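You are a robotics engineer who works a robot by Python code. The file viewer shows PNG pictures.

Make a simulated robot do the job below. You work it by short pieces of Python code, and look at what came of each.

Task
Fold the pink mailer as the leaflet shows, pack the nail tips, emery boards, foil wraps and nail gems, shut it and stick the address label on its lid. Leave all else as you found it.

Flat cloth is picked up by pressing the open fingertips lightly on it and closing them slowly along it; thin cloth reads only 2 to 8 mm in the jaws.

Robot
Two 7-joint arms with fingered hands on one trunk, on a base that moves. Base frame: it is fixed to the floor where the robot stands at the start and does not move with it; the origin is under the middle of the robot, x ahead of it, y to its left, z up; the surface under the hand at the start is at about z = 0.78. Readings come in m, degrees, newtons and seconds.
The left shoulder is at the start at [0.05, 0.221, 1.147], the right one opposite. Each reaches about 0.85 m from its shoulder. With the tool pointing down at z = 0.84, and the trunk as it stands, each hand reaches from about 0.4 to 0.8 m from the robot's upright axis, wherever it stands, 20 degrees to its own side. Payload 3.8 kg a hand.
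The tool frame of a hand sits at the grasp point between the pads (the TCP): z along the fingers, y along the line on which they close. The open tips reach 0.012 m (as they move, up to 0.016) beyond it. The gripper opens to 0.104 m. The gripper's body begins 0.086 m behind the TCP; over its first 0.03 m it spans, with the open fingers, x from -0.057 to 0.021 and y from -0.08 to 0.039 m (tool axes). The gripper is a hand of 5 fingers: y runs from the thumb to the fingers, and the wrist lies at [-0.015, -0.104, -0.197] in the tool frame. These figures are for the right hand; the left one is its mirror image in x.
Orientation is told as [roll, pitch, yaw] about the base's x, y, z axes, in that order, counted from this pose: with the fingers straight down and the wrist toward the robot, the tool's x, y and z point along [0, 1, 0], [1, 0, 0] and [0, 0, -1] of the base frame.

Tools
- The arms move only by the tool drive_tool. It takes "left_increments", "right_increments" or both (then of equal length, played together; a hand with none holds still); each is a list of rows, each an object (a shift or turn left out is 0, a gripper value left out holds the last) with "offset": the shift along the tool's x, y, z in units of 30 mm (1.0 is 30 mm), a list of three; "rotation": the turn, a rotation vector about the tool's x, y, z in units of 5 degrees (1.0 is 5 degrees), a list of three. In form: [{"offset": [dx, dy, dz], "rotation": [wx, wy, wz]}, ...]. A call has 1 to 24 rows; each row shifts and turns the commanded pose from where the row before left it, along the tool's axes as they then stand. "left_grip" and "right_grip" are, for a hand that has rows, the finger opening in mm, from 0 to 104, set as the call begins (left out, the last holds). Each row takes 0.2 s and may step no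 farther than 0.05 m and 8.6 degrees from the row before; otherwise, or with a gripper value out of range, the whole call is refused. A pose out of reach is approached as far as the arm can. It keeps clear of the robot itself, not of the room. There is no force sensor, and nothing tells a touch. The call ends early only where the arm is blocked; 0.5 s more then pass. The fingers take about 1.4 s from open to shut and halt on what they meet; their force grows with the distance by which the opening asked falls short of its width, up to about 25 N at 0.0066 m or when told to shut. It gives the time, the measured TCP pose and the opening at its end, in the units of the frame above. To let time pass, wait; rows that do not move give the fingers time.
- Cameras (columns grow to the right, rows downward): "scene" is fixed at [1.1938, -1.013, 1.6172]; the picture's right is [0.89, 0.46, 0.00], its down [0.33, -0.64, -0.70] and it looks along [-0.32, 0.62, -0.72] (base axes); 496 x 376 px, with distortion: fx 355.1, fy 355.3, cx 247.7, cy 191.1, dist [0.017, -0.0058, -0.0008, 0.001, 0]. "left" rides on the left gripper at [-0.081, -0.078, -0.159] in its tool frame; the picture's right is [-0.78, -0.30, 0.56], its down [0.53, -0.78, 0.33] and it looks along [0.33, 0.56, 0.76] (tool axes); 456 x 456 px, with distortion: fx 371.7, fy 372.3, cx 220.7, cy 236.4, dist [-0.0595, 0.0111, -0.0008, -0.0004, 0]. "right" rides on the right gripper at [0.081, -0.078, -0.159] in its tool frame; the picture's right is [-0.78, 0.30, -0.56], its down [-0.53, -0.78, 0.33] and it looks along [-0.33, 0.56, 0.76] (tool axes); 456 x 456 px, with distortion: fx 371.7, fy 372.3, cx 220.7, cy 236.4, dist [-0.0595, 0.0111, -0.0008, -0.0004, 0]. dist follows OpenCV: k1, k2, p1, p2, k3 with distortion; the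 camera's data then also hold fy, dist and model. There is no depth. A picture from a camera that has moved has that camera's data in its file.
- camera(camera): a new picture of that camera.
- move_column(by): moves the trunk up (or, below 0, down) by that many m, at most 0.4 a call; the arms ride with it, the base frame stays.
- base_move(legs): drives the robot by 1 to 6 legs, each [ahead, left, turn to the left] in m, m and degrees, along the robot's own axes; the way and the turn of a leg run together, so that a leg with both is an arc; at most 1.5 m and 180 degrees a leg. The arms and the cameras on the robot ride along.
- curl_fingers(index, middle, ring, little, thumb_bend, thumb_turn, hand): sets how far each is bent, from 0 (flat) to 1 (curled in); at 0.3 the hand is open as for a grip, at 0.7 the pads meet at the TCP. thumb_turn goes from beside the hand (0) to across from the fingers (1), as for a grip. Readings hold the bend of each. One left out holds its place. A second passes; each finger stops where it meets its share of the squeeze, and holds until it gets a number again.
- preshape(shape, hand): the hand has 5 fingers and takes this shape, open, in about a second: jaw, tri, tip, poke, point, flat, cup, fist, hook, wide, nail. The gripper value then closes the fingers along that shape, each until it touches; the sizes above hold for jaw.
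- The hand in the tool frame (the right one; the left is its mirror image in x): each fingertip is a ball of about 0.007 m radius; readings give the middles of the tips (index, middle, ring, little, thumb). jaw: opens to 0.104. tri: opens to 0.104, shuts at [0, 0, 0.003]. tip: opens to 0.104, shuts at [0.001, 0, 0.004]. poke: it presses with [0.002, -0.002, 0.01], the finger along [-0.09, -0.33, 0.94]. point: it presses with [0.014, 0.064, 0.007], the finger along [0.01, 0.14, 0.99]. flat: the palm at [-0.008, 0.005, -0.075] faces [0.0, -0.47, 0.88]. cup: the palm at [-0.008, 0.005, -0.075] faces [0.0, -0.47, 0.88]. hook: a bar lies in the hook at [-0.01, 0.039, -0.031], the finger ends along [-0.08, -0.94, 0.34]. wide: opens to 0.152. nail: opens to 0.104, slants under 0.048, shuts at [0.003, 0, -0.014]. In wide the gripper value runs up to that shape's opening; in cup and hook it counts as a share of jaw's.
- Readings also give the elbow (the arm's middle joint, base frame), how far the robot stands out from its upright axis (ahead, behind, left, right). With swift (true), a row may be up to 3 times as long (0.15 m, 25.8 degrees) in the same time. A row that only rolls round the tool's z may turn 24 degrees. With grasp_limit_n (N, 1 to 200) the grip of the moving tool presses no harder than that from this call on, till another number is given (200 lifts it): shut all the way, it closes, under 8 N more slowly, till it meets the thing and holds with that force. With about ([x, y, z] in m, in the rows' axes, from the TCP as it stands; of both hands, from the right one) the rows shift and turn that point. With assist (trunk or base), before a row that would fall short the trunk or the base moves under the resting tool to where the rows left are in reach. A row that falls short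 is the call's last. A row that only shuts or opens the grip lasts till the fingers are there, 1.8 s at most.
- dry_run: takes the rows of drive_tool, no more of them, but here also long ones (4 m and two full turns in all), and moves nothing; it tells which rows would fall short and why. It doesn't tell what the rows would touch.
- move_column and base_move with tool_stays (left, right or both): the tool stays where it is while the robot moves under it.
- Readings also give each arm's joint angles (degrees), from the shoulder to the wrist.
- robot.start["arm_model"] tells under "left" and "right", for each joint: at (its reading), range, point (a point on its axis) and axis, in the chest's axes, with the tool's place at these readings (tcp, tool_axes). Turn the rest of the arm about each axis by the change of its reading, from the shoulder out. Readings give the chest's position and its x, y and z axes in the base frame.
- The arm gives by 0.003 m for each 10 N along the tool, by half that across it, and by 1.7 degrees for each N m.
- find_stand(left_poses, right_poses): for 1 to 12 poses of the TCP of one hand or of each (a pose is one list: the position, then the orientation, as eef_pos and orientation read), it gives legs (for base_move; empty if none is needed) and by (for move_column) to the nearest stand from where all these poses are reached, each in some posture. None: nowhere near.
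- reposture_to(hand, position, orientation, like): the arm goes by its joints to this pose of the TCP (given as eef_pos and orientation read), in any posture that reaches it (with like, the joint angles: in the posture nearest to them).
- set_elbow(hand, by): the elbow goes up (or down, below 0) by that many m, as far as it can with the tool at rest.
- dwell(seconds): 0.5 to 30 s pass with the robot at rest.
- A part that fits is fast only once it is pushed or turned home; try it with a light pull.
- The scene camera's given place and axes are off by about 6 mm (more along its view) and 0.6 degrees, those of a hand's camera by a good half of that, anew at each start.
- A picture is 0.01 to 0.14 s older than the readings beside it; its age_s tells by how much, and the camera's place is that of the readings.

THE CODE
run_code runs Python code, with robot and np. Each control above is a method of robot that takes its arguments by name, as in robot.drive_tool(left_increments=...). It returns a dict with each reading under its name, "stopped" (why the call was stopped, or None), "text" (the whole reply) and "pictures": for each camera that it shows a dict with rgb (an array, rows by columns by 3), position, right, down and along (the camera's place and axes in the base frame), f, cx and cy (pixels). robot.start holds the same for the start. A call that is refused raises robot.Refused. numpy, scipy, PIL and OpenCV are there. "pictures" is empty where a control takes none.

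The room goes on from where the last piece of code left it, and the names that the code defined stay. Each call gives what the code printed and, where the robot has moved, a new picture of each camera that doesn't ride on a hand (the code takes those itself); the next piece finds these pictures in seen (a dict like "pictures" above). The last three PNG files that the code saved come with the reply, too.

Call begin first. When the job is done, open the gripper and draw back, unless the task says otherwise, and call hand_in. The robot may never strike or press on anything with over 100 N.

Request:
begin()

```text
The code runs in /workdir/runs/start0.
time_s: 0.0
left_eef_pos: [0.5603, 0.1036, 0.9909]
left_orientation: [0.0, 0.1, 0.1]
left_opening: 0.1035
left_shape: jaw
left_bend: [0.3, 0.3, 0.3, 0.3, 0.3, 0.97]
left_fingertips: [[-0.0062, 0.0585, 0.0028], [0.0109, 0.0591, 0.0045], [0.028, 0.0606, -0.0001], [0.0433, 0.0562, -0.0191], [0.0007, -0.0584, 0.0021]]
left_joint angles: [51.9, 9.9, -24.3, 106.2, 12.4, -108.0, 27.3]
left_elbow: [0.2724, 0.2617, 0.9593]
right_eef_pos: [0.4489, -0.3168, 1.0488]
right_orientation: [-0.1, -0.1, 0.2]
right_opening: 0.1036
right_shape: jaw
right_bend: [0.3, 0.3, 0.3, 0.3, 0.3, 0.97]
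right_fingertips: [[0.0061, 0.0583, 0.0023], [-0.0114, 0.0587, 0.0039], [-0.0277, 0.0592, 0.0008], [-0.0429, 0.0567, -0.019], [0.0003, -0.0583, 0.0016]]
right_joint angles: [38.6, 84.2, -9.8, 127.4, -104.6, 80.7, -141.3]
right_elbow: [0.0931, -0.5134, 1.1304]
trunk travel left (down, up): [-0.225, 0.231]
robot x, y, heading: [-0.0006, 0.0008, 0.1]
stands out: [0.637, 0.316, 0.322, 0.582]
chest position: [0.0119, 0.0003, 1.1524]
chest axes: [[0.99, 0.0, -0.1411], [0.0, 1.0, 0.0001], [0.1411, -0.0001, 0.99]]
at 0 s; pictures: scene
```

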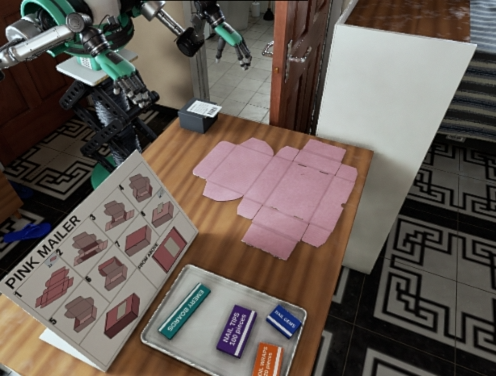

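```python
from PIL import Image
import cv2, json
print(robot.start.keys())
print(robot.start['arm_model'])
def save(p,name,scale=2):
    im=Image.fromarray(p['rgb']); im=im.resize((im.width*scale,im.height*scale),Image.LANCZOS); im.save(name)
for c in ['scene','left','right']:
    r=robot.camera(camera=c)
    p=r['pictures'][c]
    print(c,{k:v for k,v in p.items() if k!='rgb'})
    save(p,c+'.png',3 if c=='scene' else 2)
```

```text
dict_keys(['stopped', 'text', 'time_s', 'left_eef_pos', 'left_orientation', 'left_opening', 'left_shape', 'left_bend', 'left_fingertips', 'left_joint angles', 'left_elbow', 'right_eef_pos', 'right_orientation', 'right_opening', 'right_shape', 'right_bend', 'right_fingertips', 'right_joint angles', 'right_elbow', 'trunk travel left (down, up)', 'robot x, y, heading', 'stands out', 'chest position', 'chest axes', 'pictures', 'arm_model'])
{'left': {'at': [51.91, 9.89, -24.26, 106.16, 12.4, -108.05, 27.35], 'range': [[-66.0, 170.0], [-23.0, 147.0], [-147.0, 147.0], [2.0, 144.0], [-164.0, 164.0], [-115.0, 115.0], [-172.0, 172.0]], 'point': [[0.0397, 0.1522, 0.0002], [0.0397, 0.2212, 0.0002], [0.1076, 0.2362, -0.053], [0.2844, 0.2593, -0.1573], [0.3512, 0.2151, -0.0833], [0.4354, 0.1177, 0.0989], [0.4743, 0.1177, 0.06]], 'axis': [[0.0, -1.0, 0.0001], [0.6167, 0.0001, 0.7872], [-0.7755, -0.1717, 0.6076], [-0.1302, -0.8982, -0.4199], [-0.3776, 0.4365, -0.8166], [-0.324, -0.8884, -0.3251], [-0.7078, -0.0004, 0.7064]], 'slides': [False, False, False, False, False, False, False], 'tcp': [0.5665, 0.1028, -0.0818], 'tool_axes': [[-0.0006, 1.0, -0.0001], [0.9901, 0.0006, 0.1402], [0.1402, 0.0, -0.9901]]}, 'right': {'at': [38.55, 84.22, -9.79, 127.42, -104.64, 80.69, -141.27], 'range': [[-66.0, 170.0], [-23.0, 147.0], [-147.0, 147.0], [2.0, 144.0], [-164.0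, 164.0], [-115.0, 115.0], [-172.0, 172.0]], 'point': [[0.0397, -0.152, 0.0002], [0.0397, -0.221, 0.0002], [0.0452, -0.3082, -0.0066], [0.0839, -0.511, -0.0085], [0.1702, -0.4692, 0.0436], [0.3168, -0.3313, 0.1396], [0.3558, -0.3313, 0.1008]], 'axis': [[0.0, -1.0, 0.0001], [-0.7819, 0.0, -0.6234], [0.0627, -0.9949, -0.0786], [-0.4783, -0.0991, 0.8726], [0.6576, 0.6182, 0.4306], [-0.4424, 0.7795, -0.4435], [0.7082, 0.0002, -0.706]], 'slides': [False, False, False, False, False, False, False], 'tcp': [0.448, -0.3163, -0.041], 'tool_axes': [[-0.0008, 1.0, -0.0005], [0.99, 0.0009, 0.1407], [0.1407, -0.0004, -0.99]]}}
scene {'position': array([ 1.1938, -1.013 ,  1.6172]), 'right': array([0.8904, 0.4552, 0.    ]), 'down': array([ 0.3257, -0.6373, -0.6984]), 'along': array([-0.3179,  0.6219, -0.7157]), 'f': 355.1, 'cx': 247.7, 'cy': 191.1, 'fy': 355.3, 'dist': array([ 0.017 , -0.0058, -0.0008,  0.001 ,  0.    ]), 'model': 'radial', 'age_s': 0.034}
left {'position': array([0.4832, 0.0215, 1.1493]), 'right': array([-0.2955, -0.7761, -0.5571]), 'down': array([-0.7783,  0.5337, -0.3308]), 'along': array([ 0.554 ,  0.3359, -0.7617]), 'f': 371.7, 'cx': 220.7, 'cy': 236.4, 'fy': 372.3, 'dist': array([-0.0595,  0.0111, -0.0008, -0.0004,  0.    ]), 'model': 'radial', 'age_s': 0.051}
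right {'position': array([ 0.3715, -0.2351,  1.2049]), 'right': array([ 0.2973, -0.7756,  0.5569]), 'down': array([-0.7763, -0.5358, -0.332 ]), 'along': array([ 0.5558, -0.3337, -0.7614]), 'f': 371.7, 'cx': 220.7, 'cy': 236.4, 'fy': 372.3, 'dist': array([-0.0595,  0.0111, -0.0008, -0.0004,  0.    ]), 'model': 'radial', 'age_s': 0.047}
at 0 s; pictures: scene.png, left.png, right.png
```

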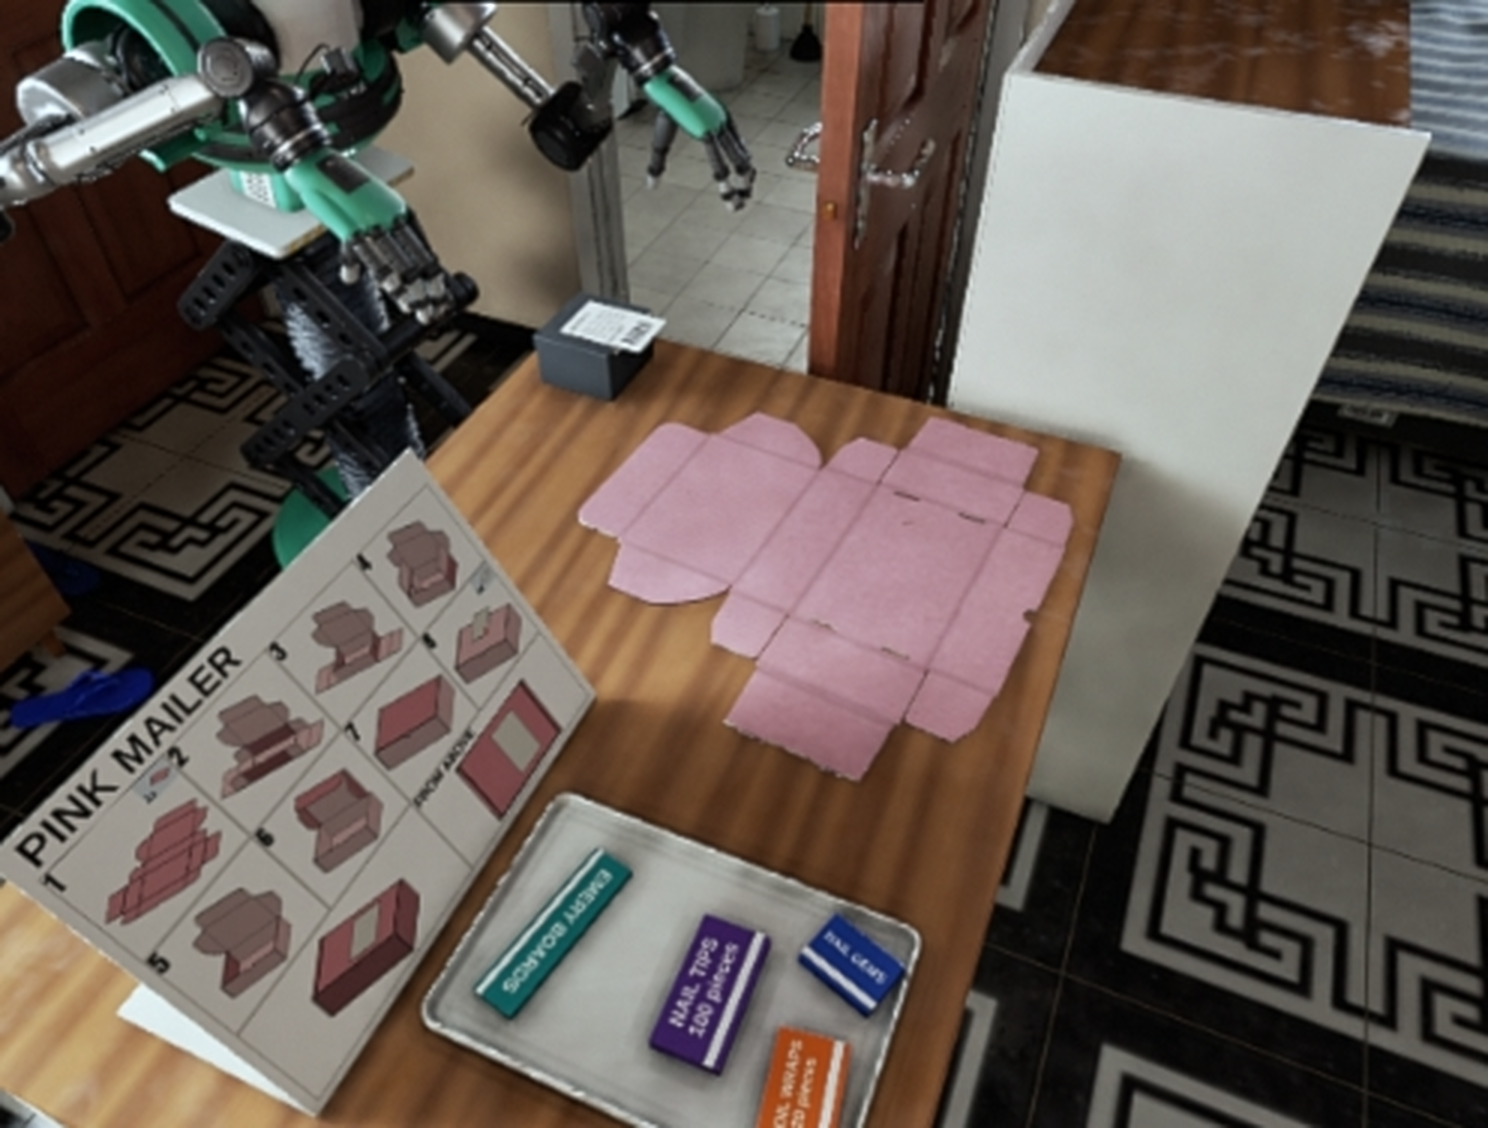

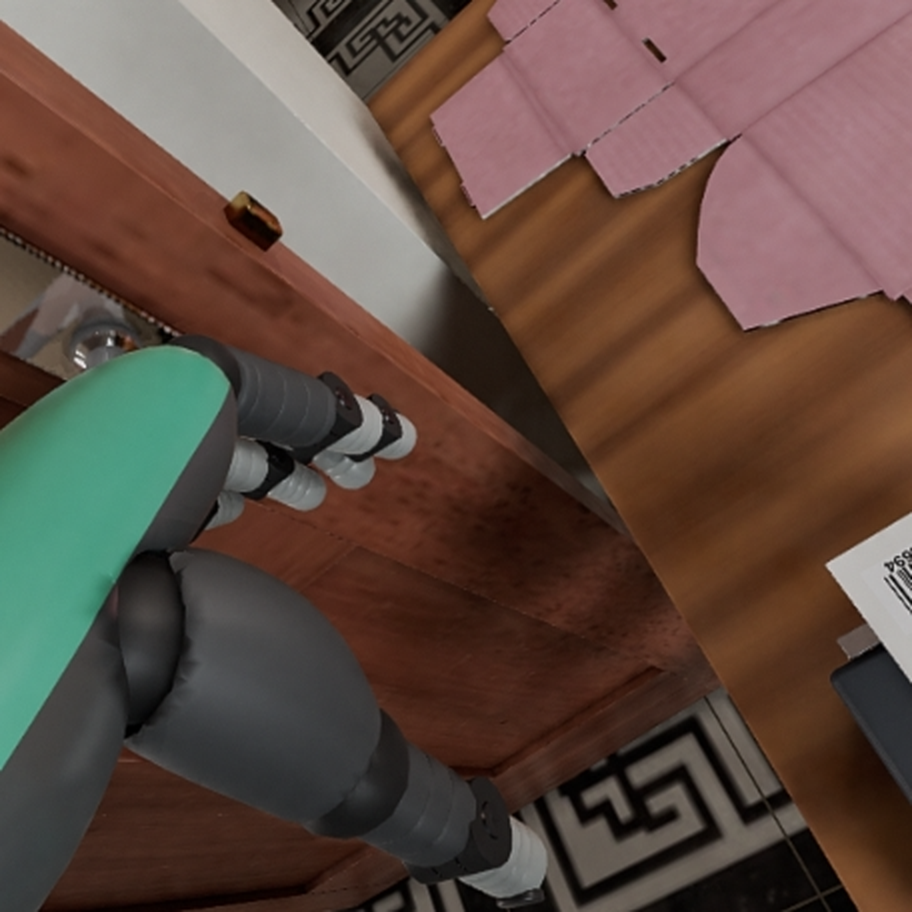

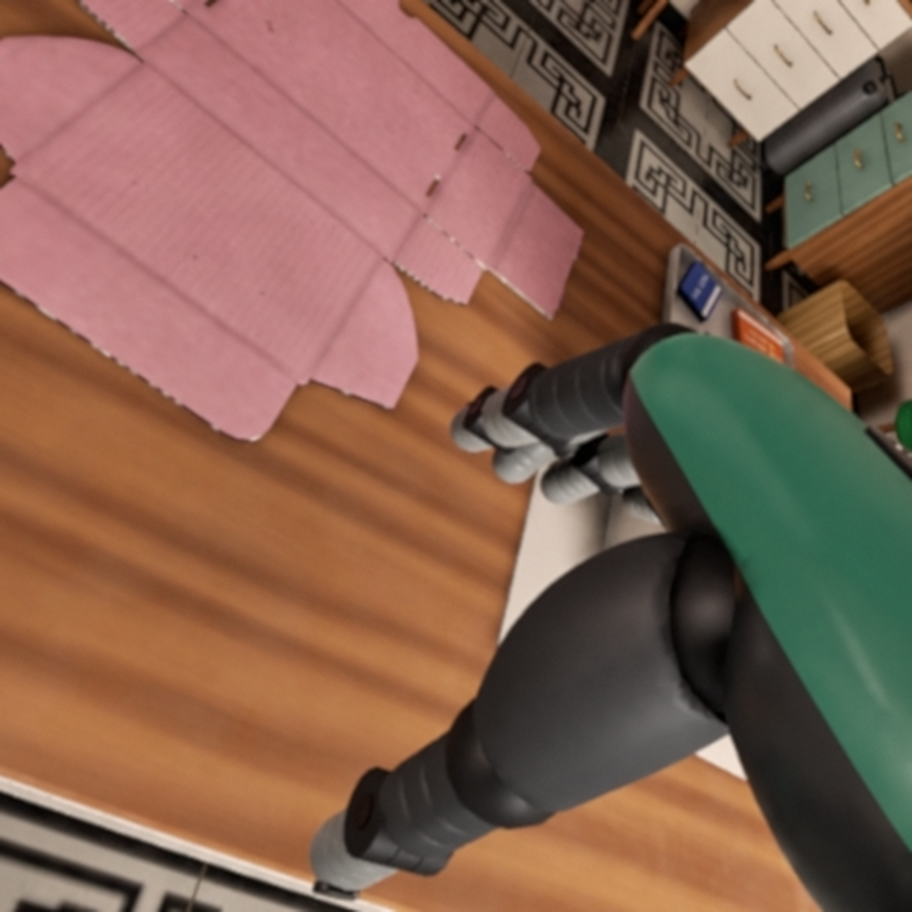

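```python
src = r'''
import numpy as np, cv2
from PIL import Image, ImageDraw
from scipy.spatial.transform import Rotation as Rot
def save(p,name,scale=2,crop=None):
    a=p['rgb'] if isinstance(p,dict) else p
    im=Image.fromarray(a)
    if crop: im=im.crop(crop)
    im=im.resize((int(im.width*scale),int(im.height*scale)),Image.LANCZOS); im.save(name)
def Kof(p): return np.array([[p['f'],0,p['cx']],[0,p['fy'],p['cy']],[0,0,1.]])
def Rof(p): return np.array([p['right'],p['down'],p['along']])
def proj(p,X):
    X=np.atleast_2d(np.array(X,float)); c=(X-p['position'])@Rof(p).T
    z=c[:,2]; x=c[:,0]/z; y=c[:,1]/z
    k1,k2,p1,p2,k3=p['dist']; r2=x*x+y*y; d=1+k1*r2+k2*r2**2+k3*r2**3
    xd=x*d+2*p1*x*y+p2*(r2+2*x*x); yd=y*d+p1*(r2+2*y*y)+2*p2*x*y
    uv=np.stack([p['f']*xd+p['cx'],p['fy']*yd+p['cy']],1)
    uv[(z<=0.01)|(r2>2.0)]=-1e4
    return uv
def ray(p,u,v):
    n=cv2.undistortPoints(np.array([[[u,v]]],float),Kof(p),np.array(p['dist'],float))[0,0]
    d=Rof(p).T@np.array([n[0],n[1],1.]); return d/np.linalg.norm(d)
def back(p,u,v,z=0.78,s=1):
    if s!=1: u=(u+0.5)/s-0.5; v=(v+0.5)/s-0.5
    d=ray(p,u,v); t=(z-p['position'][2])/d[2]; return p['position']+t*d
def tri(obs):
    A=np.zeros((3,3)); b=np.zeros(3); L=[]
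    for p,u,v,s in obs:
        u=(u+0.5)/s-0.5; v=(v+0.5)/s-0.5
        d=ray(p,u,v); M=np.eye(3)-np.outer(d,d); A+=M; b+=M@p['position']; L.append((M,p['position']))
    X=np.linalg.solve(A,b); return X,[float(np.linalg.norm(M@(X-o))) for M,o in L]
def warp(p,O,U,V,w,h):
    jj,ii=np.meshgrid(np.arange(w),np.arange(h))
    X=np.array(O)[None]+jj.reshape(-1,1)*np.array(U)[None]+ii.reshape(-1,1)*np.array(V)[None]
    uv=proj(p,X).astype(np.float32).reshape(h,w,2)
    return cv2.remap(p['rgb'],uv[...,0],uv[...,1],cv2.INTER_CUBIC)
def top(p,name,x0,x1,y0,y1,z=0.78,res=0.001,grid=0.05):
    # up = +x, left = +y
    w=int((y1-y0)/res); h=int((x1-x0)/res)
    a=warp(p,[x1,y1,z],[0,-res,0],[-res,0,0],w,h)
    im=Image.fromarray(a); d=ImageDraw.Draw(im)
    if grid:
        for x in np.arange(np.ceil(x0/grid)*grid,x1,grid):
            for y in np.arange(np.ceil(y0/grid)*grid,y1,grid):
                u=(y1-y)/res; v=(x1-x)/res
                d.line([u-3,v,u+3,v],fill=(0,255,255)); d.line([u,v-3,u,v+3],fill=(0,255,255))
            d.text((2,(x1-x)/res-5),'%.2f'%x,fill=(255,255,0))
        for y in np.arange(np.ceil(y0/grid)*grid,y1,grid):
            d.text(((y1-y)/res-12,2),'%.2f'%y,fill=(255,255,0))
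    if name: im.save(name)
    return im
R0=np.array([[0,1,0],[1,0,0],[0,0,-1.]]).T
def ori2R(o): return Rot.from_euler('xyz',o,degrees=True).as_matrix()@R0
def R2ori(R): return Rot.from_matrix(R@R0.T).as_euler('xyz',degrees=True)
'''
open('h.py','w').write(src); exec(src)
P0={c:robot.camera(camera=c)['pictures'][c] for c in ['scene','left','right']}
top(P0['scene'],'top.png',0.2,1.2,-0.95,0.25,res=0.001)
top(P0['right'],'topr.png',0.3,1.0,-0.6,0.2,res=0.001)
top(P0['left'],'topl.png',0.3,1.0,-0.6,0.2,res=0.001)
import time
```

```text
at 0 s; pictures: top.png, topr.png, topl.png
```

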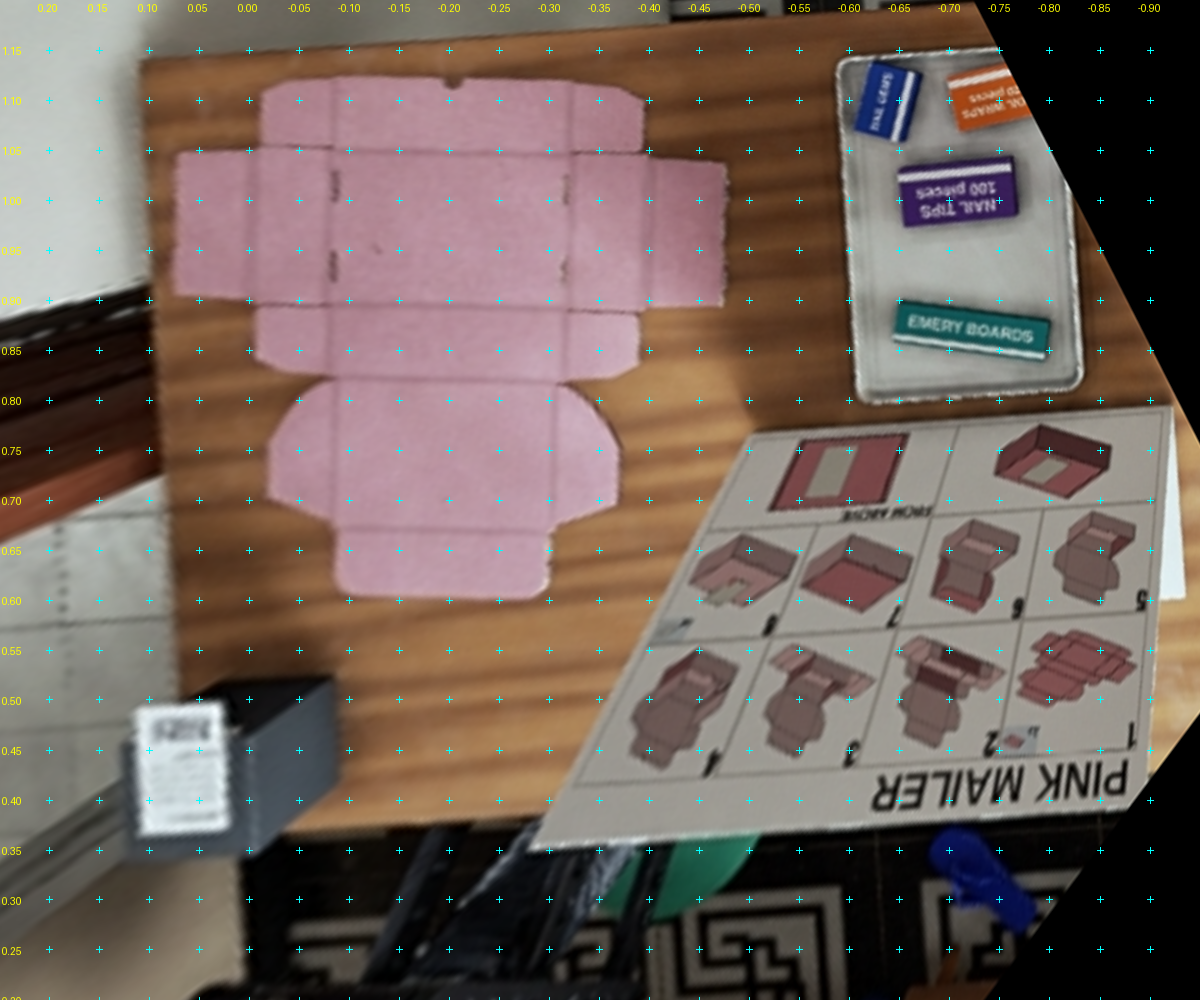

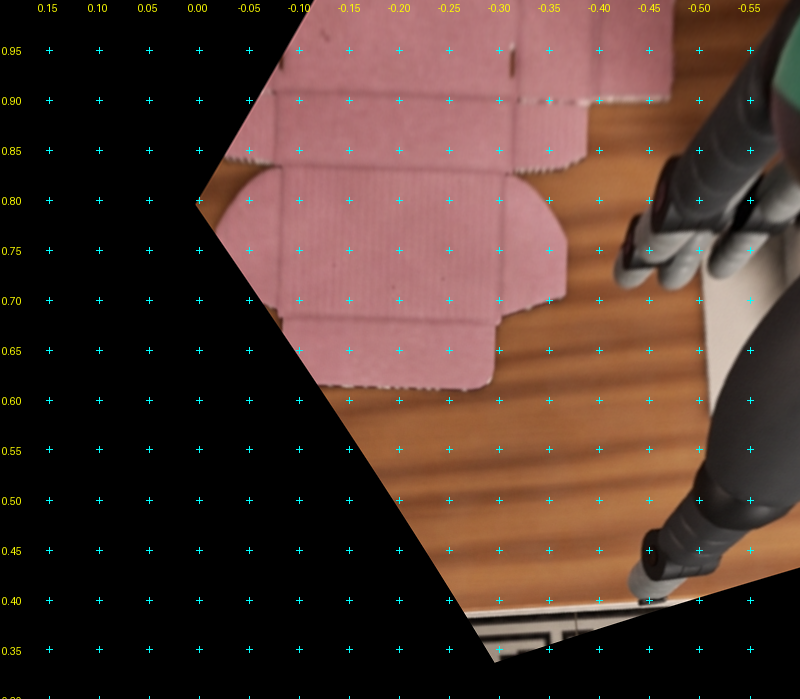

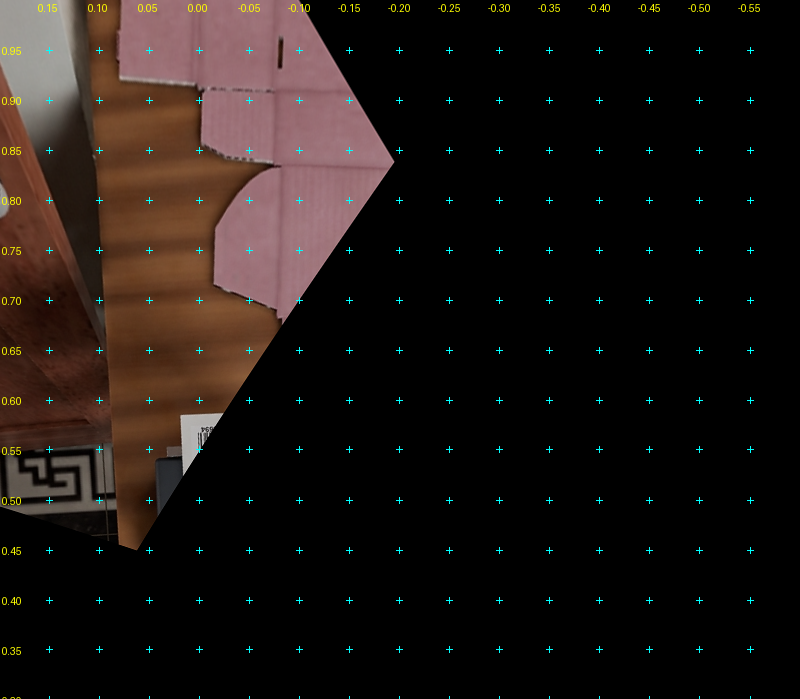

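```python
src2 = r'''
import time
from scipy.optimize import least_squares
S={'last':robot.start}
AM=robot.start['arm_model']
def upd(r):
    if 'left_eef_pos' in r: S['last']=r
    return r
def pose(h):
    r=S['last']; return np.array(r[h+'_eef_pos']),ori2R(r[h+'_orientation'])
def unit(v):
    v=np.array(v,float); return v/np.linalg.norm(v)
def fk(h,q):
    m=AM[h]; R=np.eye(3); t=np.zeros(3); pts=[]
    for i in range(7):
        a=unit(m['axis'][i]); p=np.array(m['point'][i])
        pts.append(R@p+t)
        Ri=Rot.from_rotvec(a*np.radians(q[i]-m['at'][i])).as_matrix()
        t=t+R@(p-Ri@p); R=R@Ri
    return R@np.array(m['tcp'])+t, R@np.array(m['tool_axes']).T, pts
def chest():
    r=S['last']; return np.array(r['chest position']),np.array(r['chest axes']).T
def ik(h,p,R,q0=None,ch=None,w=0.002):
    cp,cR=ch or chest(); pc=cR.T@(np.array(p)-cp); Rc=cR.T@R
    rg=np.array(AM[h]['range']); q0=np.array(S['last'][h+'_joint angles'] if q0 is None else q0,float)
    q0=np.clip(q0,rg[:,0]+2.1,rg[:,1]-2.1)
    def f(q):
        a,b,_=fk(h,q); return np.r_[(a-pc)*100,Rot.from_matrix(b@Rc.T).as_rotvec()*20,(q-q0)*w]
    s=least_squares(f,q0,bounds=(rg[:,0]+2,rg[:,1]-2),max_nfev=60)
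    a,b,pts=fk(h,s.x)
    return s.x,np.linalg.norm(a-pc),np.degrees(Rot.from_matrix(b@Rc.T).magnitude()),[cR@x+cp for x in pts]
CAMT={'left':(np.array([-0.081,-0.078,-0.159]),None),'right':(np.array([0.081,-0.078,-0.159]),None)}
for h in ['left','right']:
    p_,R_=np.array(robot.start[h+'_eef_pos']),ori2R(robot.start[h+'_orientation'])
    CAMT[h]=(R_.T@(P0[h]['position']-p_), R_.T@Rof(P0[h]).T)
def campose(h,cpos,target,roll=0,up=[0,0,1.]):
    z=unit(np.array(target)-np.array(cpos)); x=unit(np.cross(z,up)); y=np.cross(z,x)
    Rc=np.array([x,y,z]).T@Rot.from_euler('z',roll,degrees=True).as_matrix()
    R=Rc@CAMT[h][1].T; R=Rot.from_matrix(R).as_matrix()
    return np.array(cpos)-R@CAMT[h][0],R
def cam(c):
    r=upd(robot.camera(camera=c)); return r['pictures'][c]
def brief(r=None):
    r=r or S['last']
    print('t',r['time_s'],'stopped',r.get('stopped'),'base',r['robot x, y, heading'])
    for h in ['left','right']:
        print(' ',h,r[h+'_eef_pos'],r[h+'_orientation'],'open',r[h+'_opening'],'q',r[h+'_joint angles'],'elb',r[h+'_elbow'])
def interp(p0,R0_,p1,R1,step=0.03,ang=7):
    rv=Rot.from_matrix(R0_.T@R1).as_rotvec()
    n=max(1,int(np.ceil(max(np.linalg.norm(p1-p0)/step,np.degrees(np.linalg.norm(rv))/ang)-1e-6)))
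    return [(p0+(p1-p0)*k/n,R0_@Rot.from_rotvec(rv*k/n).as_matrix()) for k in range(1,n+1)]
def rows(p,R,path):
    out=[]
    for p1,R1 in path:
        out.append({'offset':[float(x) for x in R.T@(p1-p)/0.03],'rotation':[float(x) for x in np.degrees(Rot.from_matrix(R.T@R1).as_rotvec())/5]})
        p,R=p1,R1
    return out
'''
open('h2.py','w').write(src2); exec(src2)
for h in ['left','right']:
    print(CAMT[h]); a,b,pts=fk(h,AM[h]['at']); cp,cR=chest(); print(cR@a+cp,[np.round(cR@x+cp,3) for x in pts])
ps=P0['scene']
BL=back(ps,318,1113,0.78,3); BR=back(ps,597,697,0.78,3)
e=unit(BR-BL); d=ray(ps,412/3,450/3); t=((BR-ps['position'])@e)/(d@e); TR=ps['position']+t*d
print(BL,BR,TR,np.linalg.norm(BR-BL),np.linalg.norm(TR-BR))
frames=[cam('scene')['rgb'].astype(float) for i in range(4)]
pa=dict(ps); pa['rgb']=np.mean(frames,0).astype(np.uint8)
TL=TR-(BR-BL)
a=warp(pa,TL,(BR-BL)/1260,(BR-TR)/900,1260,900); Image.fromarray(a).save('leaf.png')
print(S['last']['text'])
```

```text
(array([-0.08196531, -0.07751952, -0.15826494]), array([[-0.77558307,  0.53505758,  0.33493258],
       [-0.29588132, -0.77678879,  0.55591398],
       [ 0.55761726,  0.33215626,  0.76073091]]))
[0.56119302 0.10310818 0.99149513] [array([0.051, 0.152, 1.147]), array([0.051, 0.221, 1.147]), array([0.111, 0.237, 1.085]), array([0.271, 0.26 , 0.957]), array([0.348, 0.215, 1.02 ]), array([0.457, 0.118, 1.189]), array([0.49 , 0.118, 1.145])]
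(array([ 0.08169687, -0.07684178, -0.15637718]), array([[-0.77760294, -0.53250905, -0.33430698],
       [ 0.29556236, -0.77874383,  0.55330205],
       [-0.55502867,  0.33157125,  0.76295149]]))
[ 0.4496349  -0.3159959   1.04856557] [array([ 0.051, -0.152,  1.147]), array([ 0.051, -0.221,  1.147]), array([ 0.056, -0.308,  1.139]), array([ 0.094, -0.511,  1.132]), array([ 0.187, -0.469,  1.172]), array([ 0.345, -0.331,  1.246]), array([ 0.378, -0.331,  1.202])]
[ 0.79466811 -0.91921682  0.78      ] [ 0.76960919 -0.50226882  0.78      ] [ 0.62148725 -0.51117107  1.0420584 ] 0.4177003481308539 0.3011543857466207
time_s: 0.0
left_eef_pos: [0.5603, 0.1036, 0.9909]
left_orientation: [0.0, 0.1, 0.1]
left_opening: 0.1035
left_shape: jaw
left_bend: [0.3, 0.3, 0.3, 0.3, 0.3, 0.97]
left_fingertips: [[-0.0062, 0.0585, 0.0028], [0.0109, 0.0591, 0.0045], [0.028, 0.0606, -0.0001], [0.0433, 0.0562, -0.0191], [0.0007, -0.0584, 0.0021]]
left_joint angles: [51.9, 9.9, -24.3, 106.2, 12.4, -108.0, 27.3]
left_elbow: [0.2724, 0.2617, 0.9593]
right_eef_pos: [0.4489, -0.3168, 1.0488]
right_orientation: [-0.1, -0.1, 0.2]
right_opening: 0.1036
right_shape: jaw
right_bend: [0.3, 0.3, 0.3, 0.3, 0.3, 0.97]
right_fingertips: [[0.0061, 0.0583, 0.0023], [-0.0114, 0.0587, 0.0039], [-0.0277, 0.0592, 0.0008], [-0.0429, 0.0567, -0.019], [0.0003, -0.0583, 0.0016]]
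right_joint angles: [38.6, 84.2, -9.8, 127.4, -104.6, 80.7, -141.3]
right_elbow: [0.0931, -0.5134, 1.1304]
trunk travel left (down, up): [-0.225, 0.231]
robot x, y, heading: [-0.0006, 0.0008, 0.1]
stands out: [0.637, 0.316, 0.322, 0.582]
chest position: [0.0119, 0.0003, 1.1524]
chest axes: [[0.99, 0.0, -0.1411], [0.0, 1.0, 0.0001], [0.1411, -0.0001, 0.99]]
at 0 s; pictures: leaf.png
```

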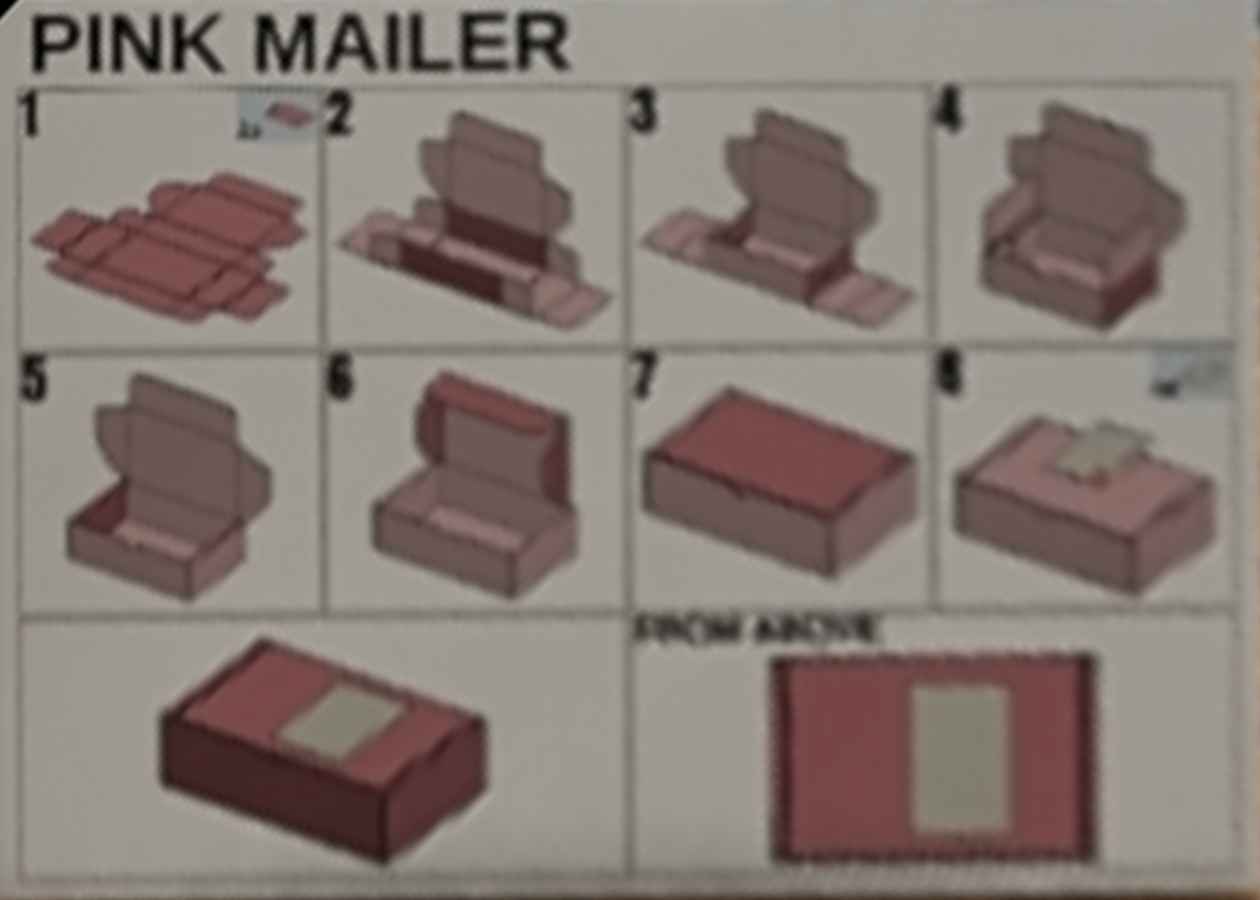

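```python
src3=r'''
CMD={h:pose(h) for h in ['left','right']}
def sync(h=None):
    for k in ([h] if h else ['left','right']): CMD[k]=pose(k)
def play(L=None,R=None,lg=None,rg=None,quiet=False,**kw):
    # L,R: lists of (pos,R) in the base frame; played from the tracked commanded pose
    paths={'left':L,'right':R}; n=max(len(x) for x in paths.values() if x)
    for h in paths:
        if paths[h]: paths[h]=list(paths[h])+[paths[h][-1]]*(n-len(paths[h]))
    i=0
    while i<n:
        a=dict(kw)
        for h,g in (('left',lg),('right',rg)):
            if paths[h]:
                a[h+'_increments']=rows(*CMD[h],paths[h][i:i+24])
                if g is not None: a[h+'_grip']=g
        r=upd(robot.drive_tool(**a))
        for h in paths:
            if paths[h]: CMD[h]=paths[h][min(i+24,n)-1]
        if r['stopped']:
            print('STOPPED:',r['stopped']); sync(); return r
        i+=24
    if not quiet:
        for h in paths:
            if paths[h]:
                p,Rm=pose(h); print(h,'at',p,'err mm',np.round((p-CMD[h][0])*1000,1),'deg',round(np.degrees(Rot.from_matrix(Rm.T@CMD[h][1]).magnitude()),1),'open',r[h+'_opening'])
    return r
def way(h,*pts,step=0.03,ang=7):
    p,R=CMD[h]; out=[]
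    for w in pts:
        if isinstance(w,tuple): p1,R1=np.array(w[0],float),w[1]
        else: p1,R1=np.array(w,float),R
        out+=interp(p,R,p1,R1,step,ang); p,R=p1,R1
    return out
def go(h,*pts,step=0.03,ang=7,g=None,**kw):
    w=way(h,*pts,step=step,ang=ang)
    return play(L=w,lg=g,**kw) if h=='left' else play(R=w,rg=g,**kw)
def repo(h,p,R,like=None):
    a=dict(hand=h,position=[float(x) for x in p],orientation=[float(x) for x in R2ori(R)])
    if like is not None: a['like']=[float(x) for x in like]
    r=upd(robot.reposture_to(**a)); sync(h)
    if r['stopped']: print('STOPPED',r['stopped'])
    return r
def mosaic(ims,name,cols=2,scale=1):
    ims=[Image.fromarray(i['rgb']) if isinstance(i,dict) else (Image.fromarray(i) if isinstance(i,np.ndarray) else i) for i in ims]
    ims=[i.resize((int(i.width*scale),int(i.height*scale)),Image.LANCZOS) for i in ims]
    w=max(i.width for i in ims); h=max(i.height for i in ims); rws=(len(ims)+cols-1)//cols
    M=Image.new('RGB',(w*cols,h*rws))
    for k,i in enumerate(ims): M.paste(i,((k%cols)*w,(k//cols)*h))
    M.save(name)
np.set_printoptions(precision=4,suppress=True,linewidth=160)
'''
open('h3.py','w').write(src3); exec(src3)
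r=go('right',[0.45,-0.317,1.20]); brief()
for tgt in [(1.6,-0.4,0.6),(1.3,-1.3,0.4),(0.4,-1.6,0.3),(-0.4,-1.2,0.3)]:
    best=[]
    for roll in range(-180,180,30):
        p,R=campose('right',[0.40,-0.40,1.45],tgt,roll)
        q,e,a,pts=ik('right',p,R)
        if e<0.003 and a<1: best.append((roll,np.round(p,2),np.round(q),round(np.degrees(Rot.from_matrix(R.T@pose('right')[1]).magnitude()))))
    print(tgt); [print('  ',b) for b in best]
```

```text
right at [ 0.4495 -0.3181  1.1999] err mm [-0.5 -1.1 -0.1] deg 0.1 open 0.1039
t 1.8 stopped None base [-0.0006, 0.0008, 0.1]
  left [0.5606, 0.1036, 0.9907] [0.0, 0.1, 0.1] open 0.1035 q [52.0, 9.9, -24.3, 106.1, 12.4, -108.1, 27.3] elb [0.2743, 0.2588, 0.9568]
  right [0.4495, -0.3181, 1.1999] [-0.1, 0.0, 0.2] open 0.1039 q [90.6, 66.8, -34.2, 110.4, -100.8, 108.1, -146.3] elb [0.1826, -0.4848, 1.1541]
(1.6, -0.4, 0.6)
   (0, array([ 0.53, -0.4 ,  1.31]), array([  82.,   70.,  -18.,   89.,  -94.,   78., -141.]), 46)
   (30, array([ 0.54, -0.38,  1.32]), array([  82.,   85.,  -32.,  104.,  -95.,   60., -100.]), 72)
   (60, array([ 0.54, -0.37,  1.33]), array([  77.,   82.,  -26.,  112., -113.,   66.,  -56.]), 101)
   (90, array([ 0.55, -0.36,  1.34]), array([  73.,   53.,   -9.,  113., -141.,   97.,  -34.]), 129)
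   (120, array([ 0.56, -0.37,  1.36]), array([  85.,   44.,  -18.,  106., -150.,  110.,   -7.]), 158)
(1.3, -1.3, 0.4)
   (-60, array([ 0.47, -0.52,  1.32]), array([ 150.,   70.,  -92.,   76., -103.,   97., -170.]), 17)
   (-30, array([ 0.48, -0.5 ,  1.31]), array([  98.,   74.,  -31.,   92., -120.,  100., -141.]), 42)
   (0, array([ 0.49, -0.49,  1.3 ]), array([  88.,   83.,  -30.,  106., -122.,   91., -102.]), 70)
   (30, array([ 0.5 , -0.48,  1.31]), array([  82.,   81.,  -28.,  113., -135.,   94.,  -66.]), 100)
   (60, array([ 0.52, -0.47,  1.32]), array([  78.,   64.,  -21.,  113., -158.,  110.,  -44.]), 130)
   (90, array([ 0.53, -0.48,  1.33]), array([ 113.,   66.,  -66.,  104., -149.,  113.,   -2.]), 159)
(0.4, -1.6, 0.3)
   (-30, array([ 0.38, -0.52,  1.3 ]), array([  32.,  121.,   12.,  105., -102.,  102.,  -91.]), 83)
   (0, array([ 0.4 , -0.51,  1.29]), array([  28.,  120.,   14.,  112., -111.,  106.,  -55.]), 109)
   (30, array([ 0.42, -0.52,  1.3 ]), array([  16.,  126.,   18.,  111., -113.,  111.,  -20.]), 137)
   (60, array([ 0.43, -0.52,  1.31]), array([   4.,  135.,   20.,  102., -107.,  113.,   13.]), 165)
(-0.4, -1.2, 0.3)
   (60, array([ 0.34, -0.51,  1.3 ]), array([ 84.,   1.,  19.,  86.,  57., 113., -58.]), 158)
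   (90, array([ 0.33, -0.52,  1.32]), array([ 96.,  -4.,  37.,  72.,  43., 113., -18.]), 133)
at 2 s; pictures: scene
```

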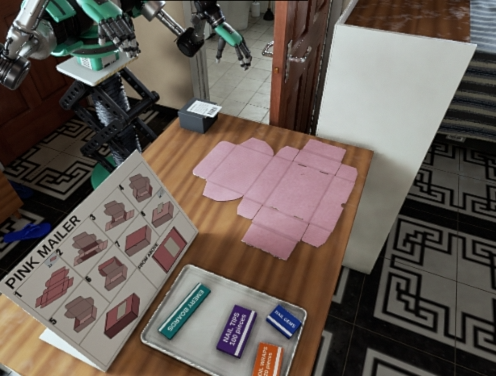

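```python
V=[]
for tgt,roll in [((1.6,-0.4,0.6),0),((1.3,-1.3,0.4),0),((0.5,-1.6,0.3),0),((0.9,-0.45,0.7),0)]:
    p,R=campose('right',[0.40,-0.40,1.45],tgt,roll)
    go('right',(p,R)); V.append(cam('right'))
mosaic(V,'m.png',2,1.5); brief()
```

```text
right at [ 0.5341 -0.3971  1.3105] err mm [ 0.3  2.3 -1.2] deg 0.2 open 0.1039
right at [ 0.4875 -0.4869  1.3014] err mm [-0.1 -0.1 -0.9] deg 0.4 open 0.1039
right at [ 0.4214 -0.5107  1.2949] err mm [11.5  1.1  1.2] deg 5.0 open 0.1039
right at [ 0.4786 -0.4008  1.2719] err mm [ 3.1  6.2 -1.2] deg 5.2 open 0.1039
t 11.7 stopped None base [-0.0006, 0.0008, 0.1]
  left [0.5601, 0.1036, 0.9911] [0.0, 0.1, 0.1] open 0.1035 q [52.5, 9.7, -24.1, 106.3, 12.4, -108.7, 27.3] elb [0.2738, 0.2582, 0.9538]
  right [0.4786, -0.4008, 1.2719] [34.8, 1.4, -17.7] open 0.1039 q [146.8, 79.9, -94.6, 87.7, -74.8, 85.9, -136.7] elb [0.106, -0.5047, 1.2017]
at 12 s; pictures: scene, m.png
```

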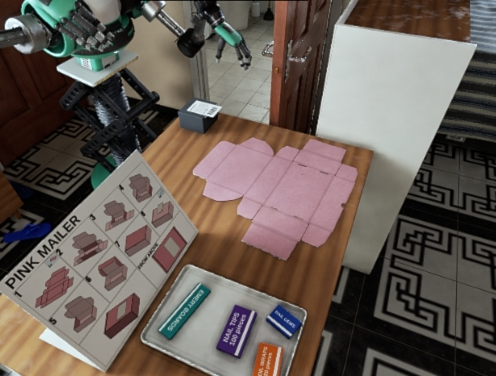

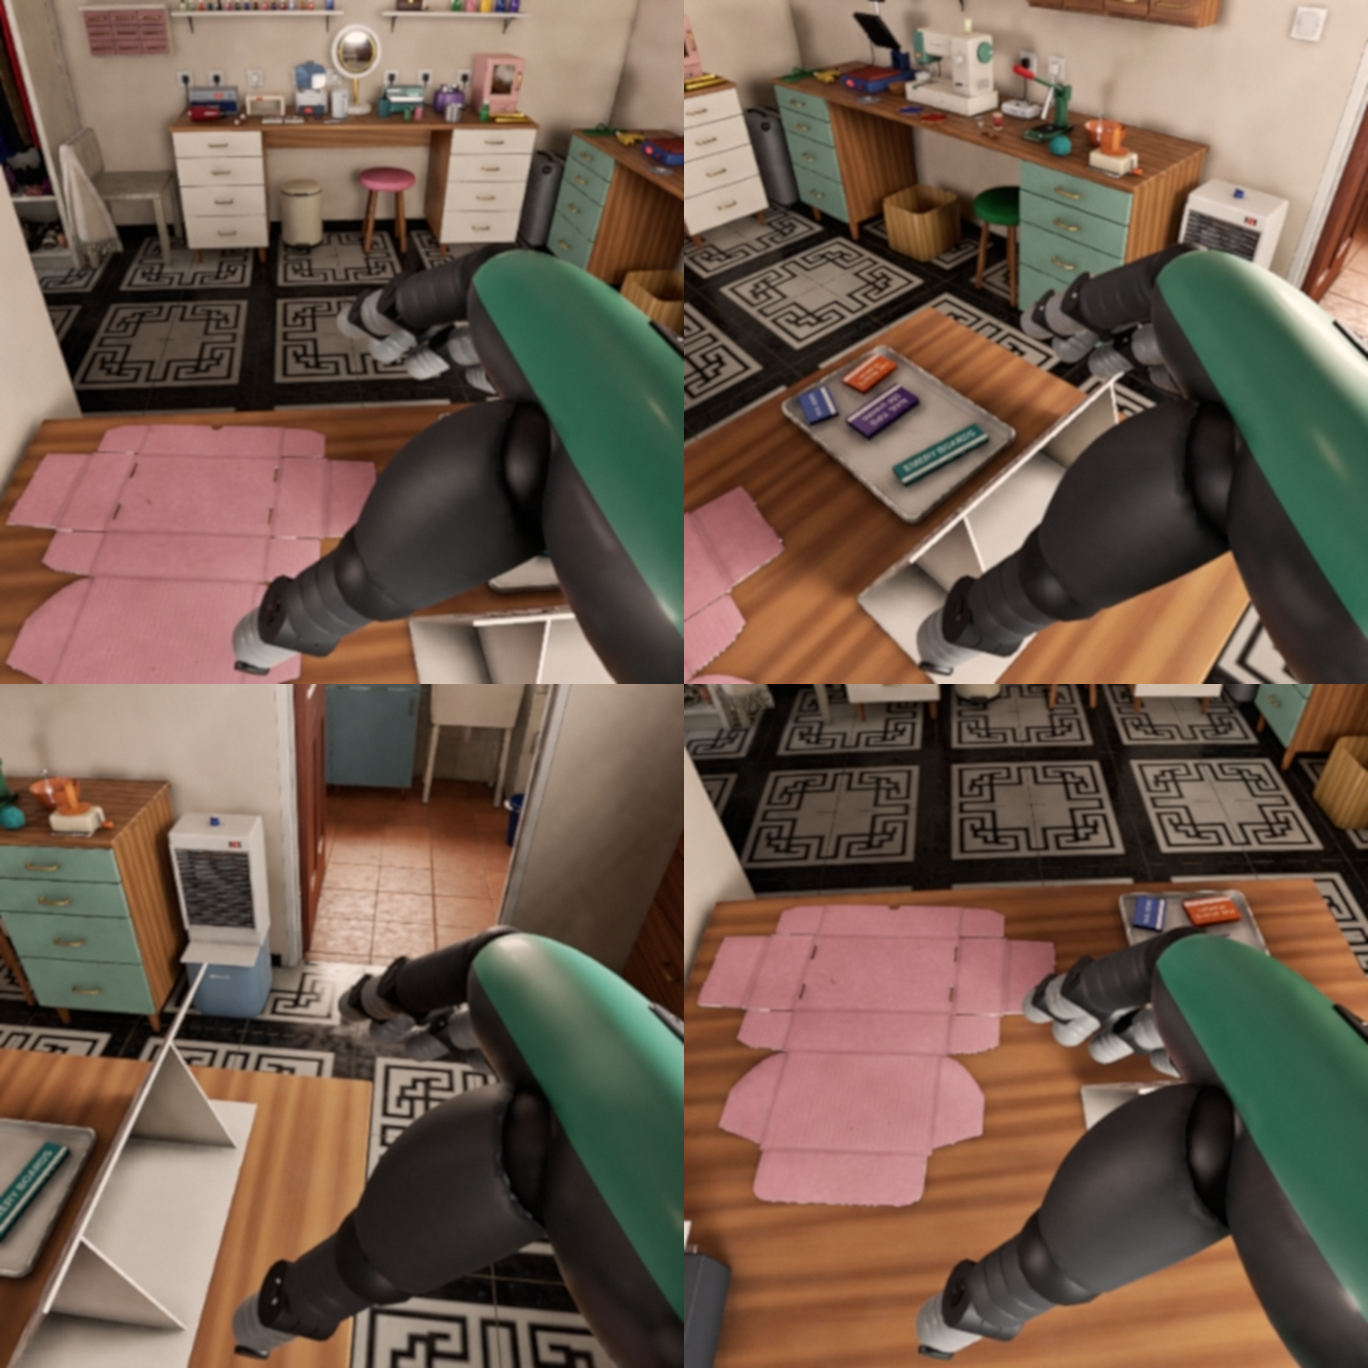

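```python
sync()
print(r.keys())
r=go('right',(np.array([0.45,-0.40,1.25]),ori2R([20,0,-30]))); print(r['text'])
ims=[top(v,None,-1.2,3.6,-3.2,1.0,z=0,res=0.007,grid=0.5) for v in V[:3]]+[top(P0['scene'],None,-1.2,3.6,-3.2,1.0,z=0,res=0.007,grid=0.5)]
mosaic(ims,'m.png',2)
```

```text
dict_keys(['stopped', 'text', 'time_s', 'left_eef_pos', 'left_orientation', 'left_opening', 'left_shape', 'left_bend', 'left_fingertips', 'left_joint angles', 'left_elbow', 'right_eef_pos', 'right_orientation', 'right_opening', 'right_shape', 'right_bend', 'right_fingertips', 'right_joint angles', 'right_elbow', "right joints allow a turn about the tool's z of", 'trunk travel left (down, up)', 'robot x, y, heading', 'stands out', 'chest position', 'chest axes', 'pictures'])
right at [ 0.4488 -0.3989  1.2515] err mm [-1.2  1.1  1.5] deg 0.3 open 0.1039
time_s: 12.7
left_eef_pos: [0.56, 0.1038, 0.9912]
left_orientation: [0.0, 0.1, 0.1]
left_opening: 0.1035
left_shape: jaw
left_bend: [0.3, 0.3, 0.3, 0.3, 0.3, 0.97]
left_fingertips: [[-0.0062, 0.0585, 0.0028], [0.0109, 0.0591, 0.0045], [0.028, 0.0606, -0.0001], [0.0433, 0.0562, -0.0191], [0.0007, -0.0584, 0.0021]]
left_joint angles: [52.5, 9.7, -24.1, 106.3, 12.4, -108.7, 27.3]
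left_elbow: [0.2738, 0.2582, 0.9538]
right_eef_pos: [0.4488, -0.3989, 1.2515]
right_orientation: [20.1, -0.2, -30.2]
right_opening: 0.1039
right_shape: jaw
right_bend: [0.3, 0.3, 0.3, 0.3, 0.3, 0.97]
right_fingertips: [[0.0061, 0.0583, 0.0023], [-0.0114, 0.0587, 0.0039], [-0.0277, 0.0592, 0.0008], [-0.0429, 0.0567, -0.019], [0.0003, -0.0583, 0.0016]]
right_joint angles: [149.5, 81.1, -94.1, 102.2, -91.2, 96.5, -123.8]
right_elbow: [0.1023, -0.506, 1.2003]
right joints allow a turn about the tool's z of: [60.0, -40.0]
trunk travel left (down, up): [-0.225, 0.231]
robot x, y, heading: [-0.0006, 0.0008, 0.1]
stands out: [0.636, 0.316, 0.321, 0.567]
chest position: [0.012, -0.0002, 1.149]
chest axes: [[0.9895, 0.0, -0.1447], [0.0, 1.0, -0.0001], [0.1447, 0.0001, 0.9895]]
at 13 s; pictures: scene, m.png
```

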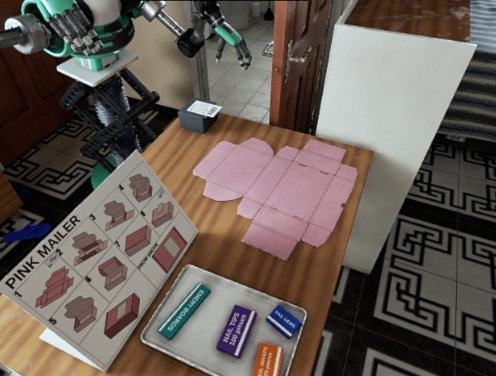

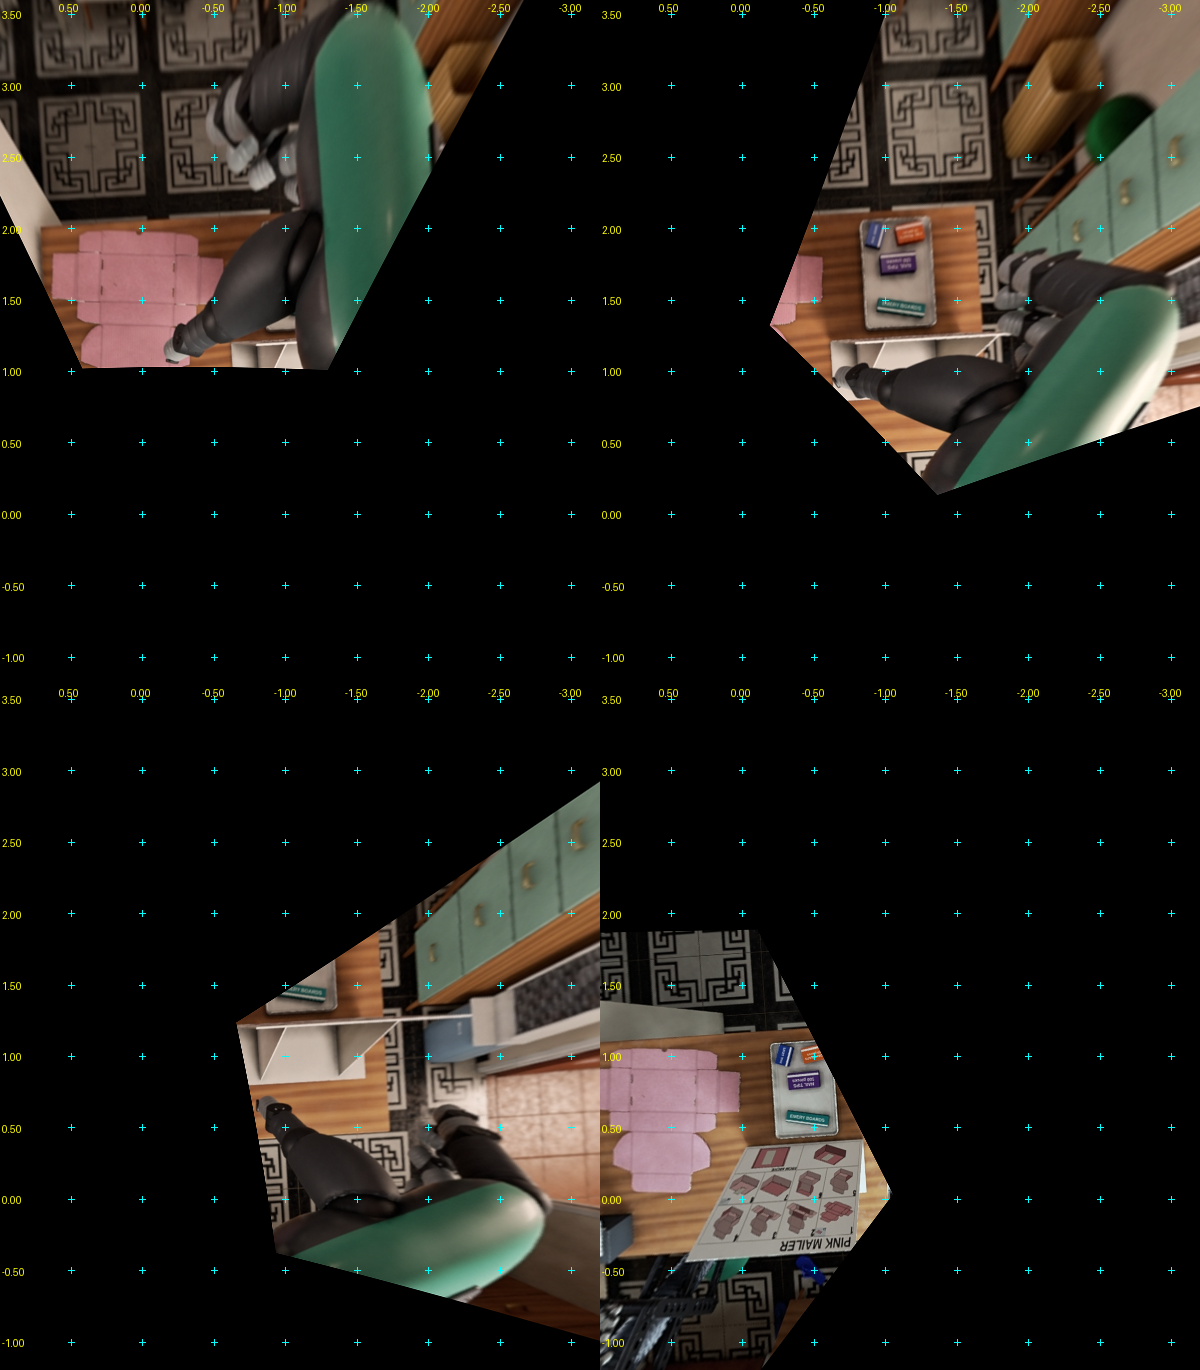

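```python
go('left',[0.44,0.03,1.0]); a=cam('left')
go('left',(np.array([0.44,-0.02,0.98]),ori2R([0,0,-20]))); b=cam('left')
mosaic([a,b],'m.png',2,1.7); brief()
LB=[a,b]
```

```text
left at [0.4387 0.0287 0.9998] err mm [-1.3 -1.3 -0.2] deg 0.2 open 0.1035
left at [ 0.4406 -0.0227  0.9789] err mm [ 0.6 -2.7 -1.1] deg 0.3 open 0.1035
t 15.3 stopped None base [-0.0006, 0.0008, 0.1]
  left [0.4406, -0.0227, 0.9789] [0.2, 0.1, -20.2] open 0.1035 q [68.6, 23.8, -58.1, 121.6, 40.7, -100.1, 54.1] elb [0.2997, 0.3168, 1.0231]
  right [0.4491, -0.3992, 1.2512] [19.9, -0.2, -30.0] open 0.1039 q [149.0, 81.4, -94.4, 102.4, -91.2, 96.0, -123.9] elb [0.0961, -0.5049, 1.2006]
at 15 s; pictures: scene, m.png
```

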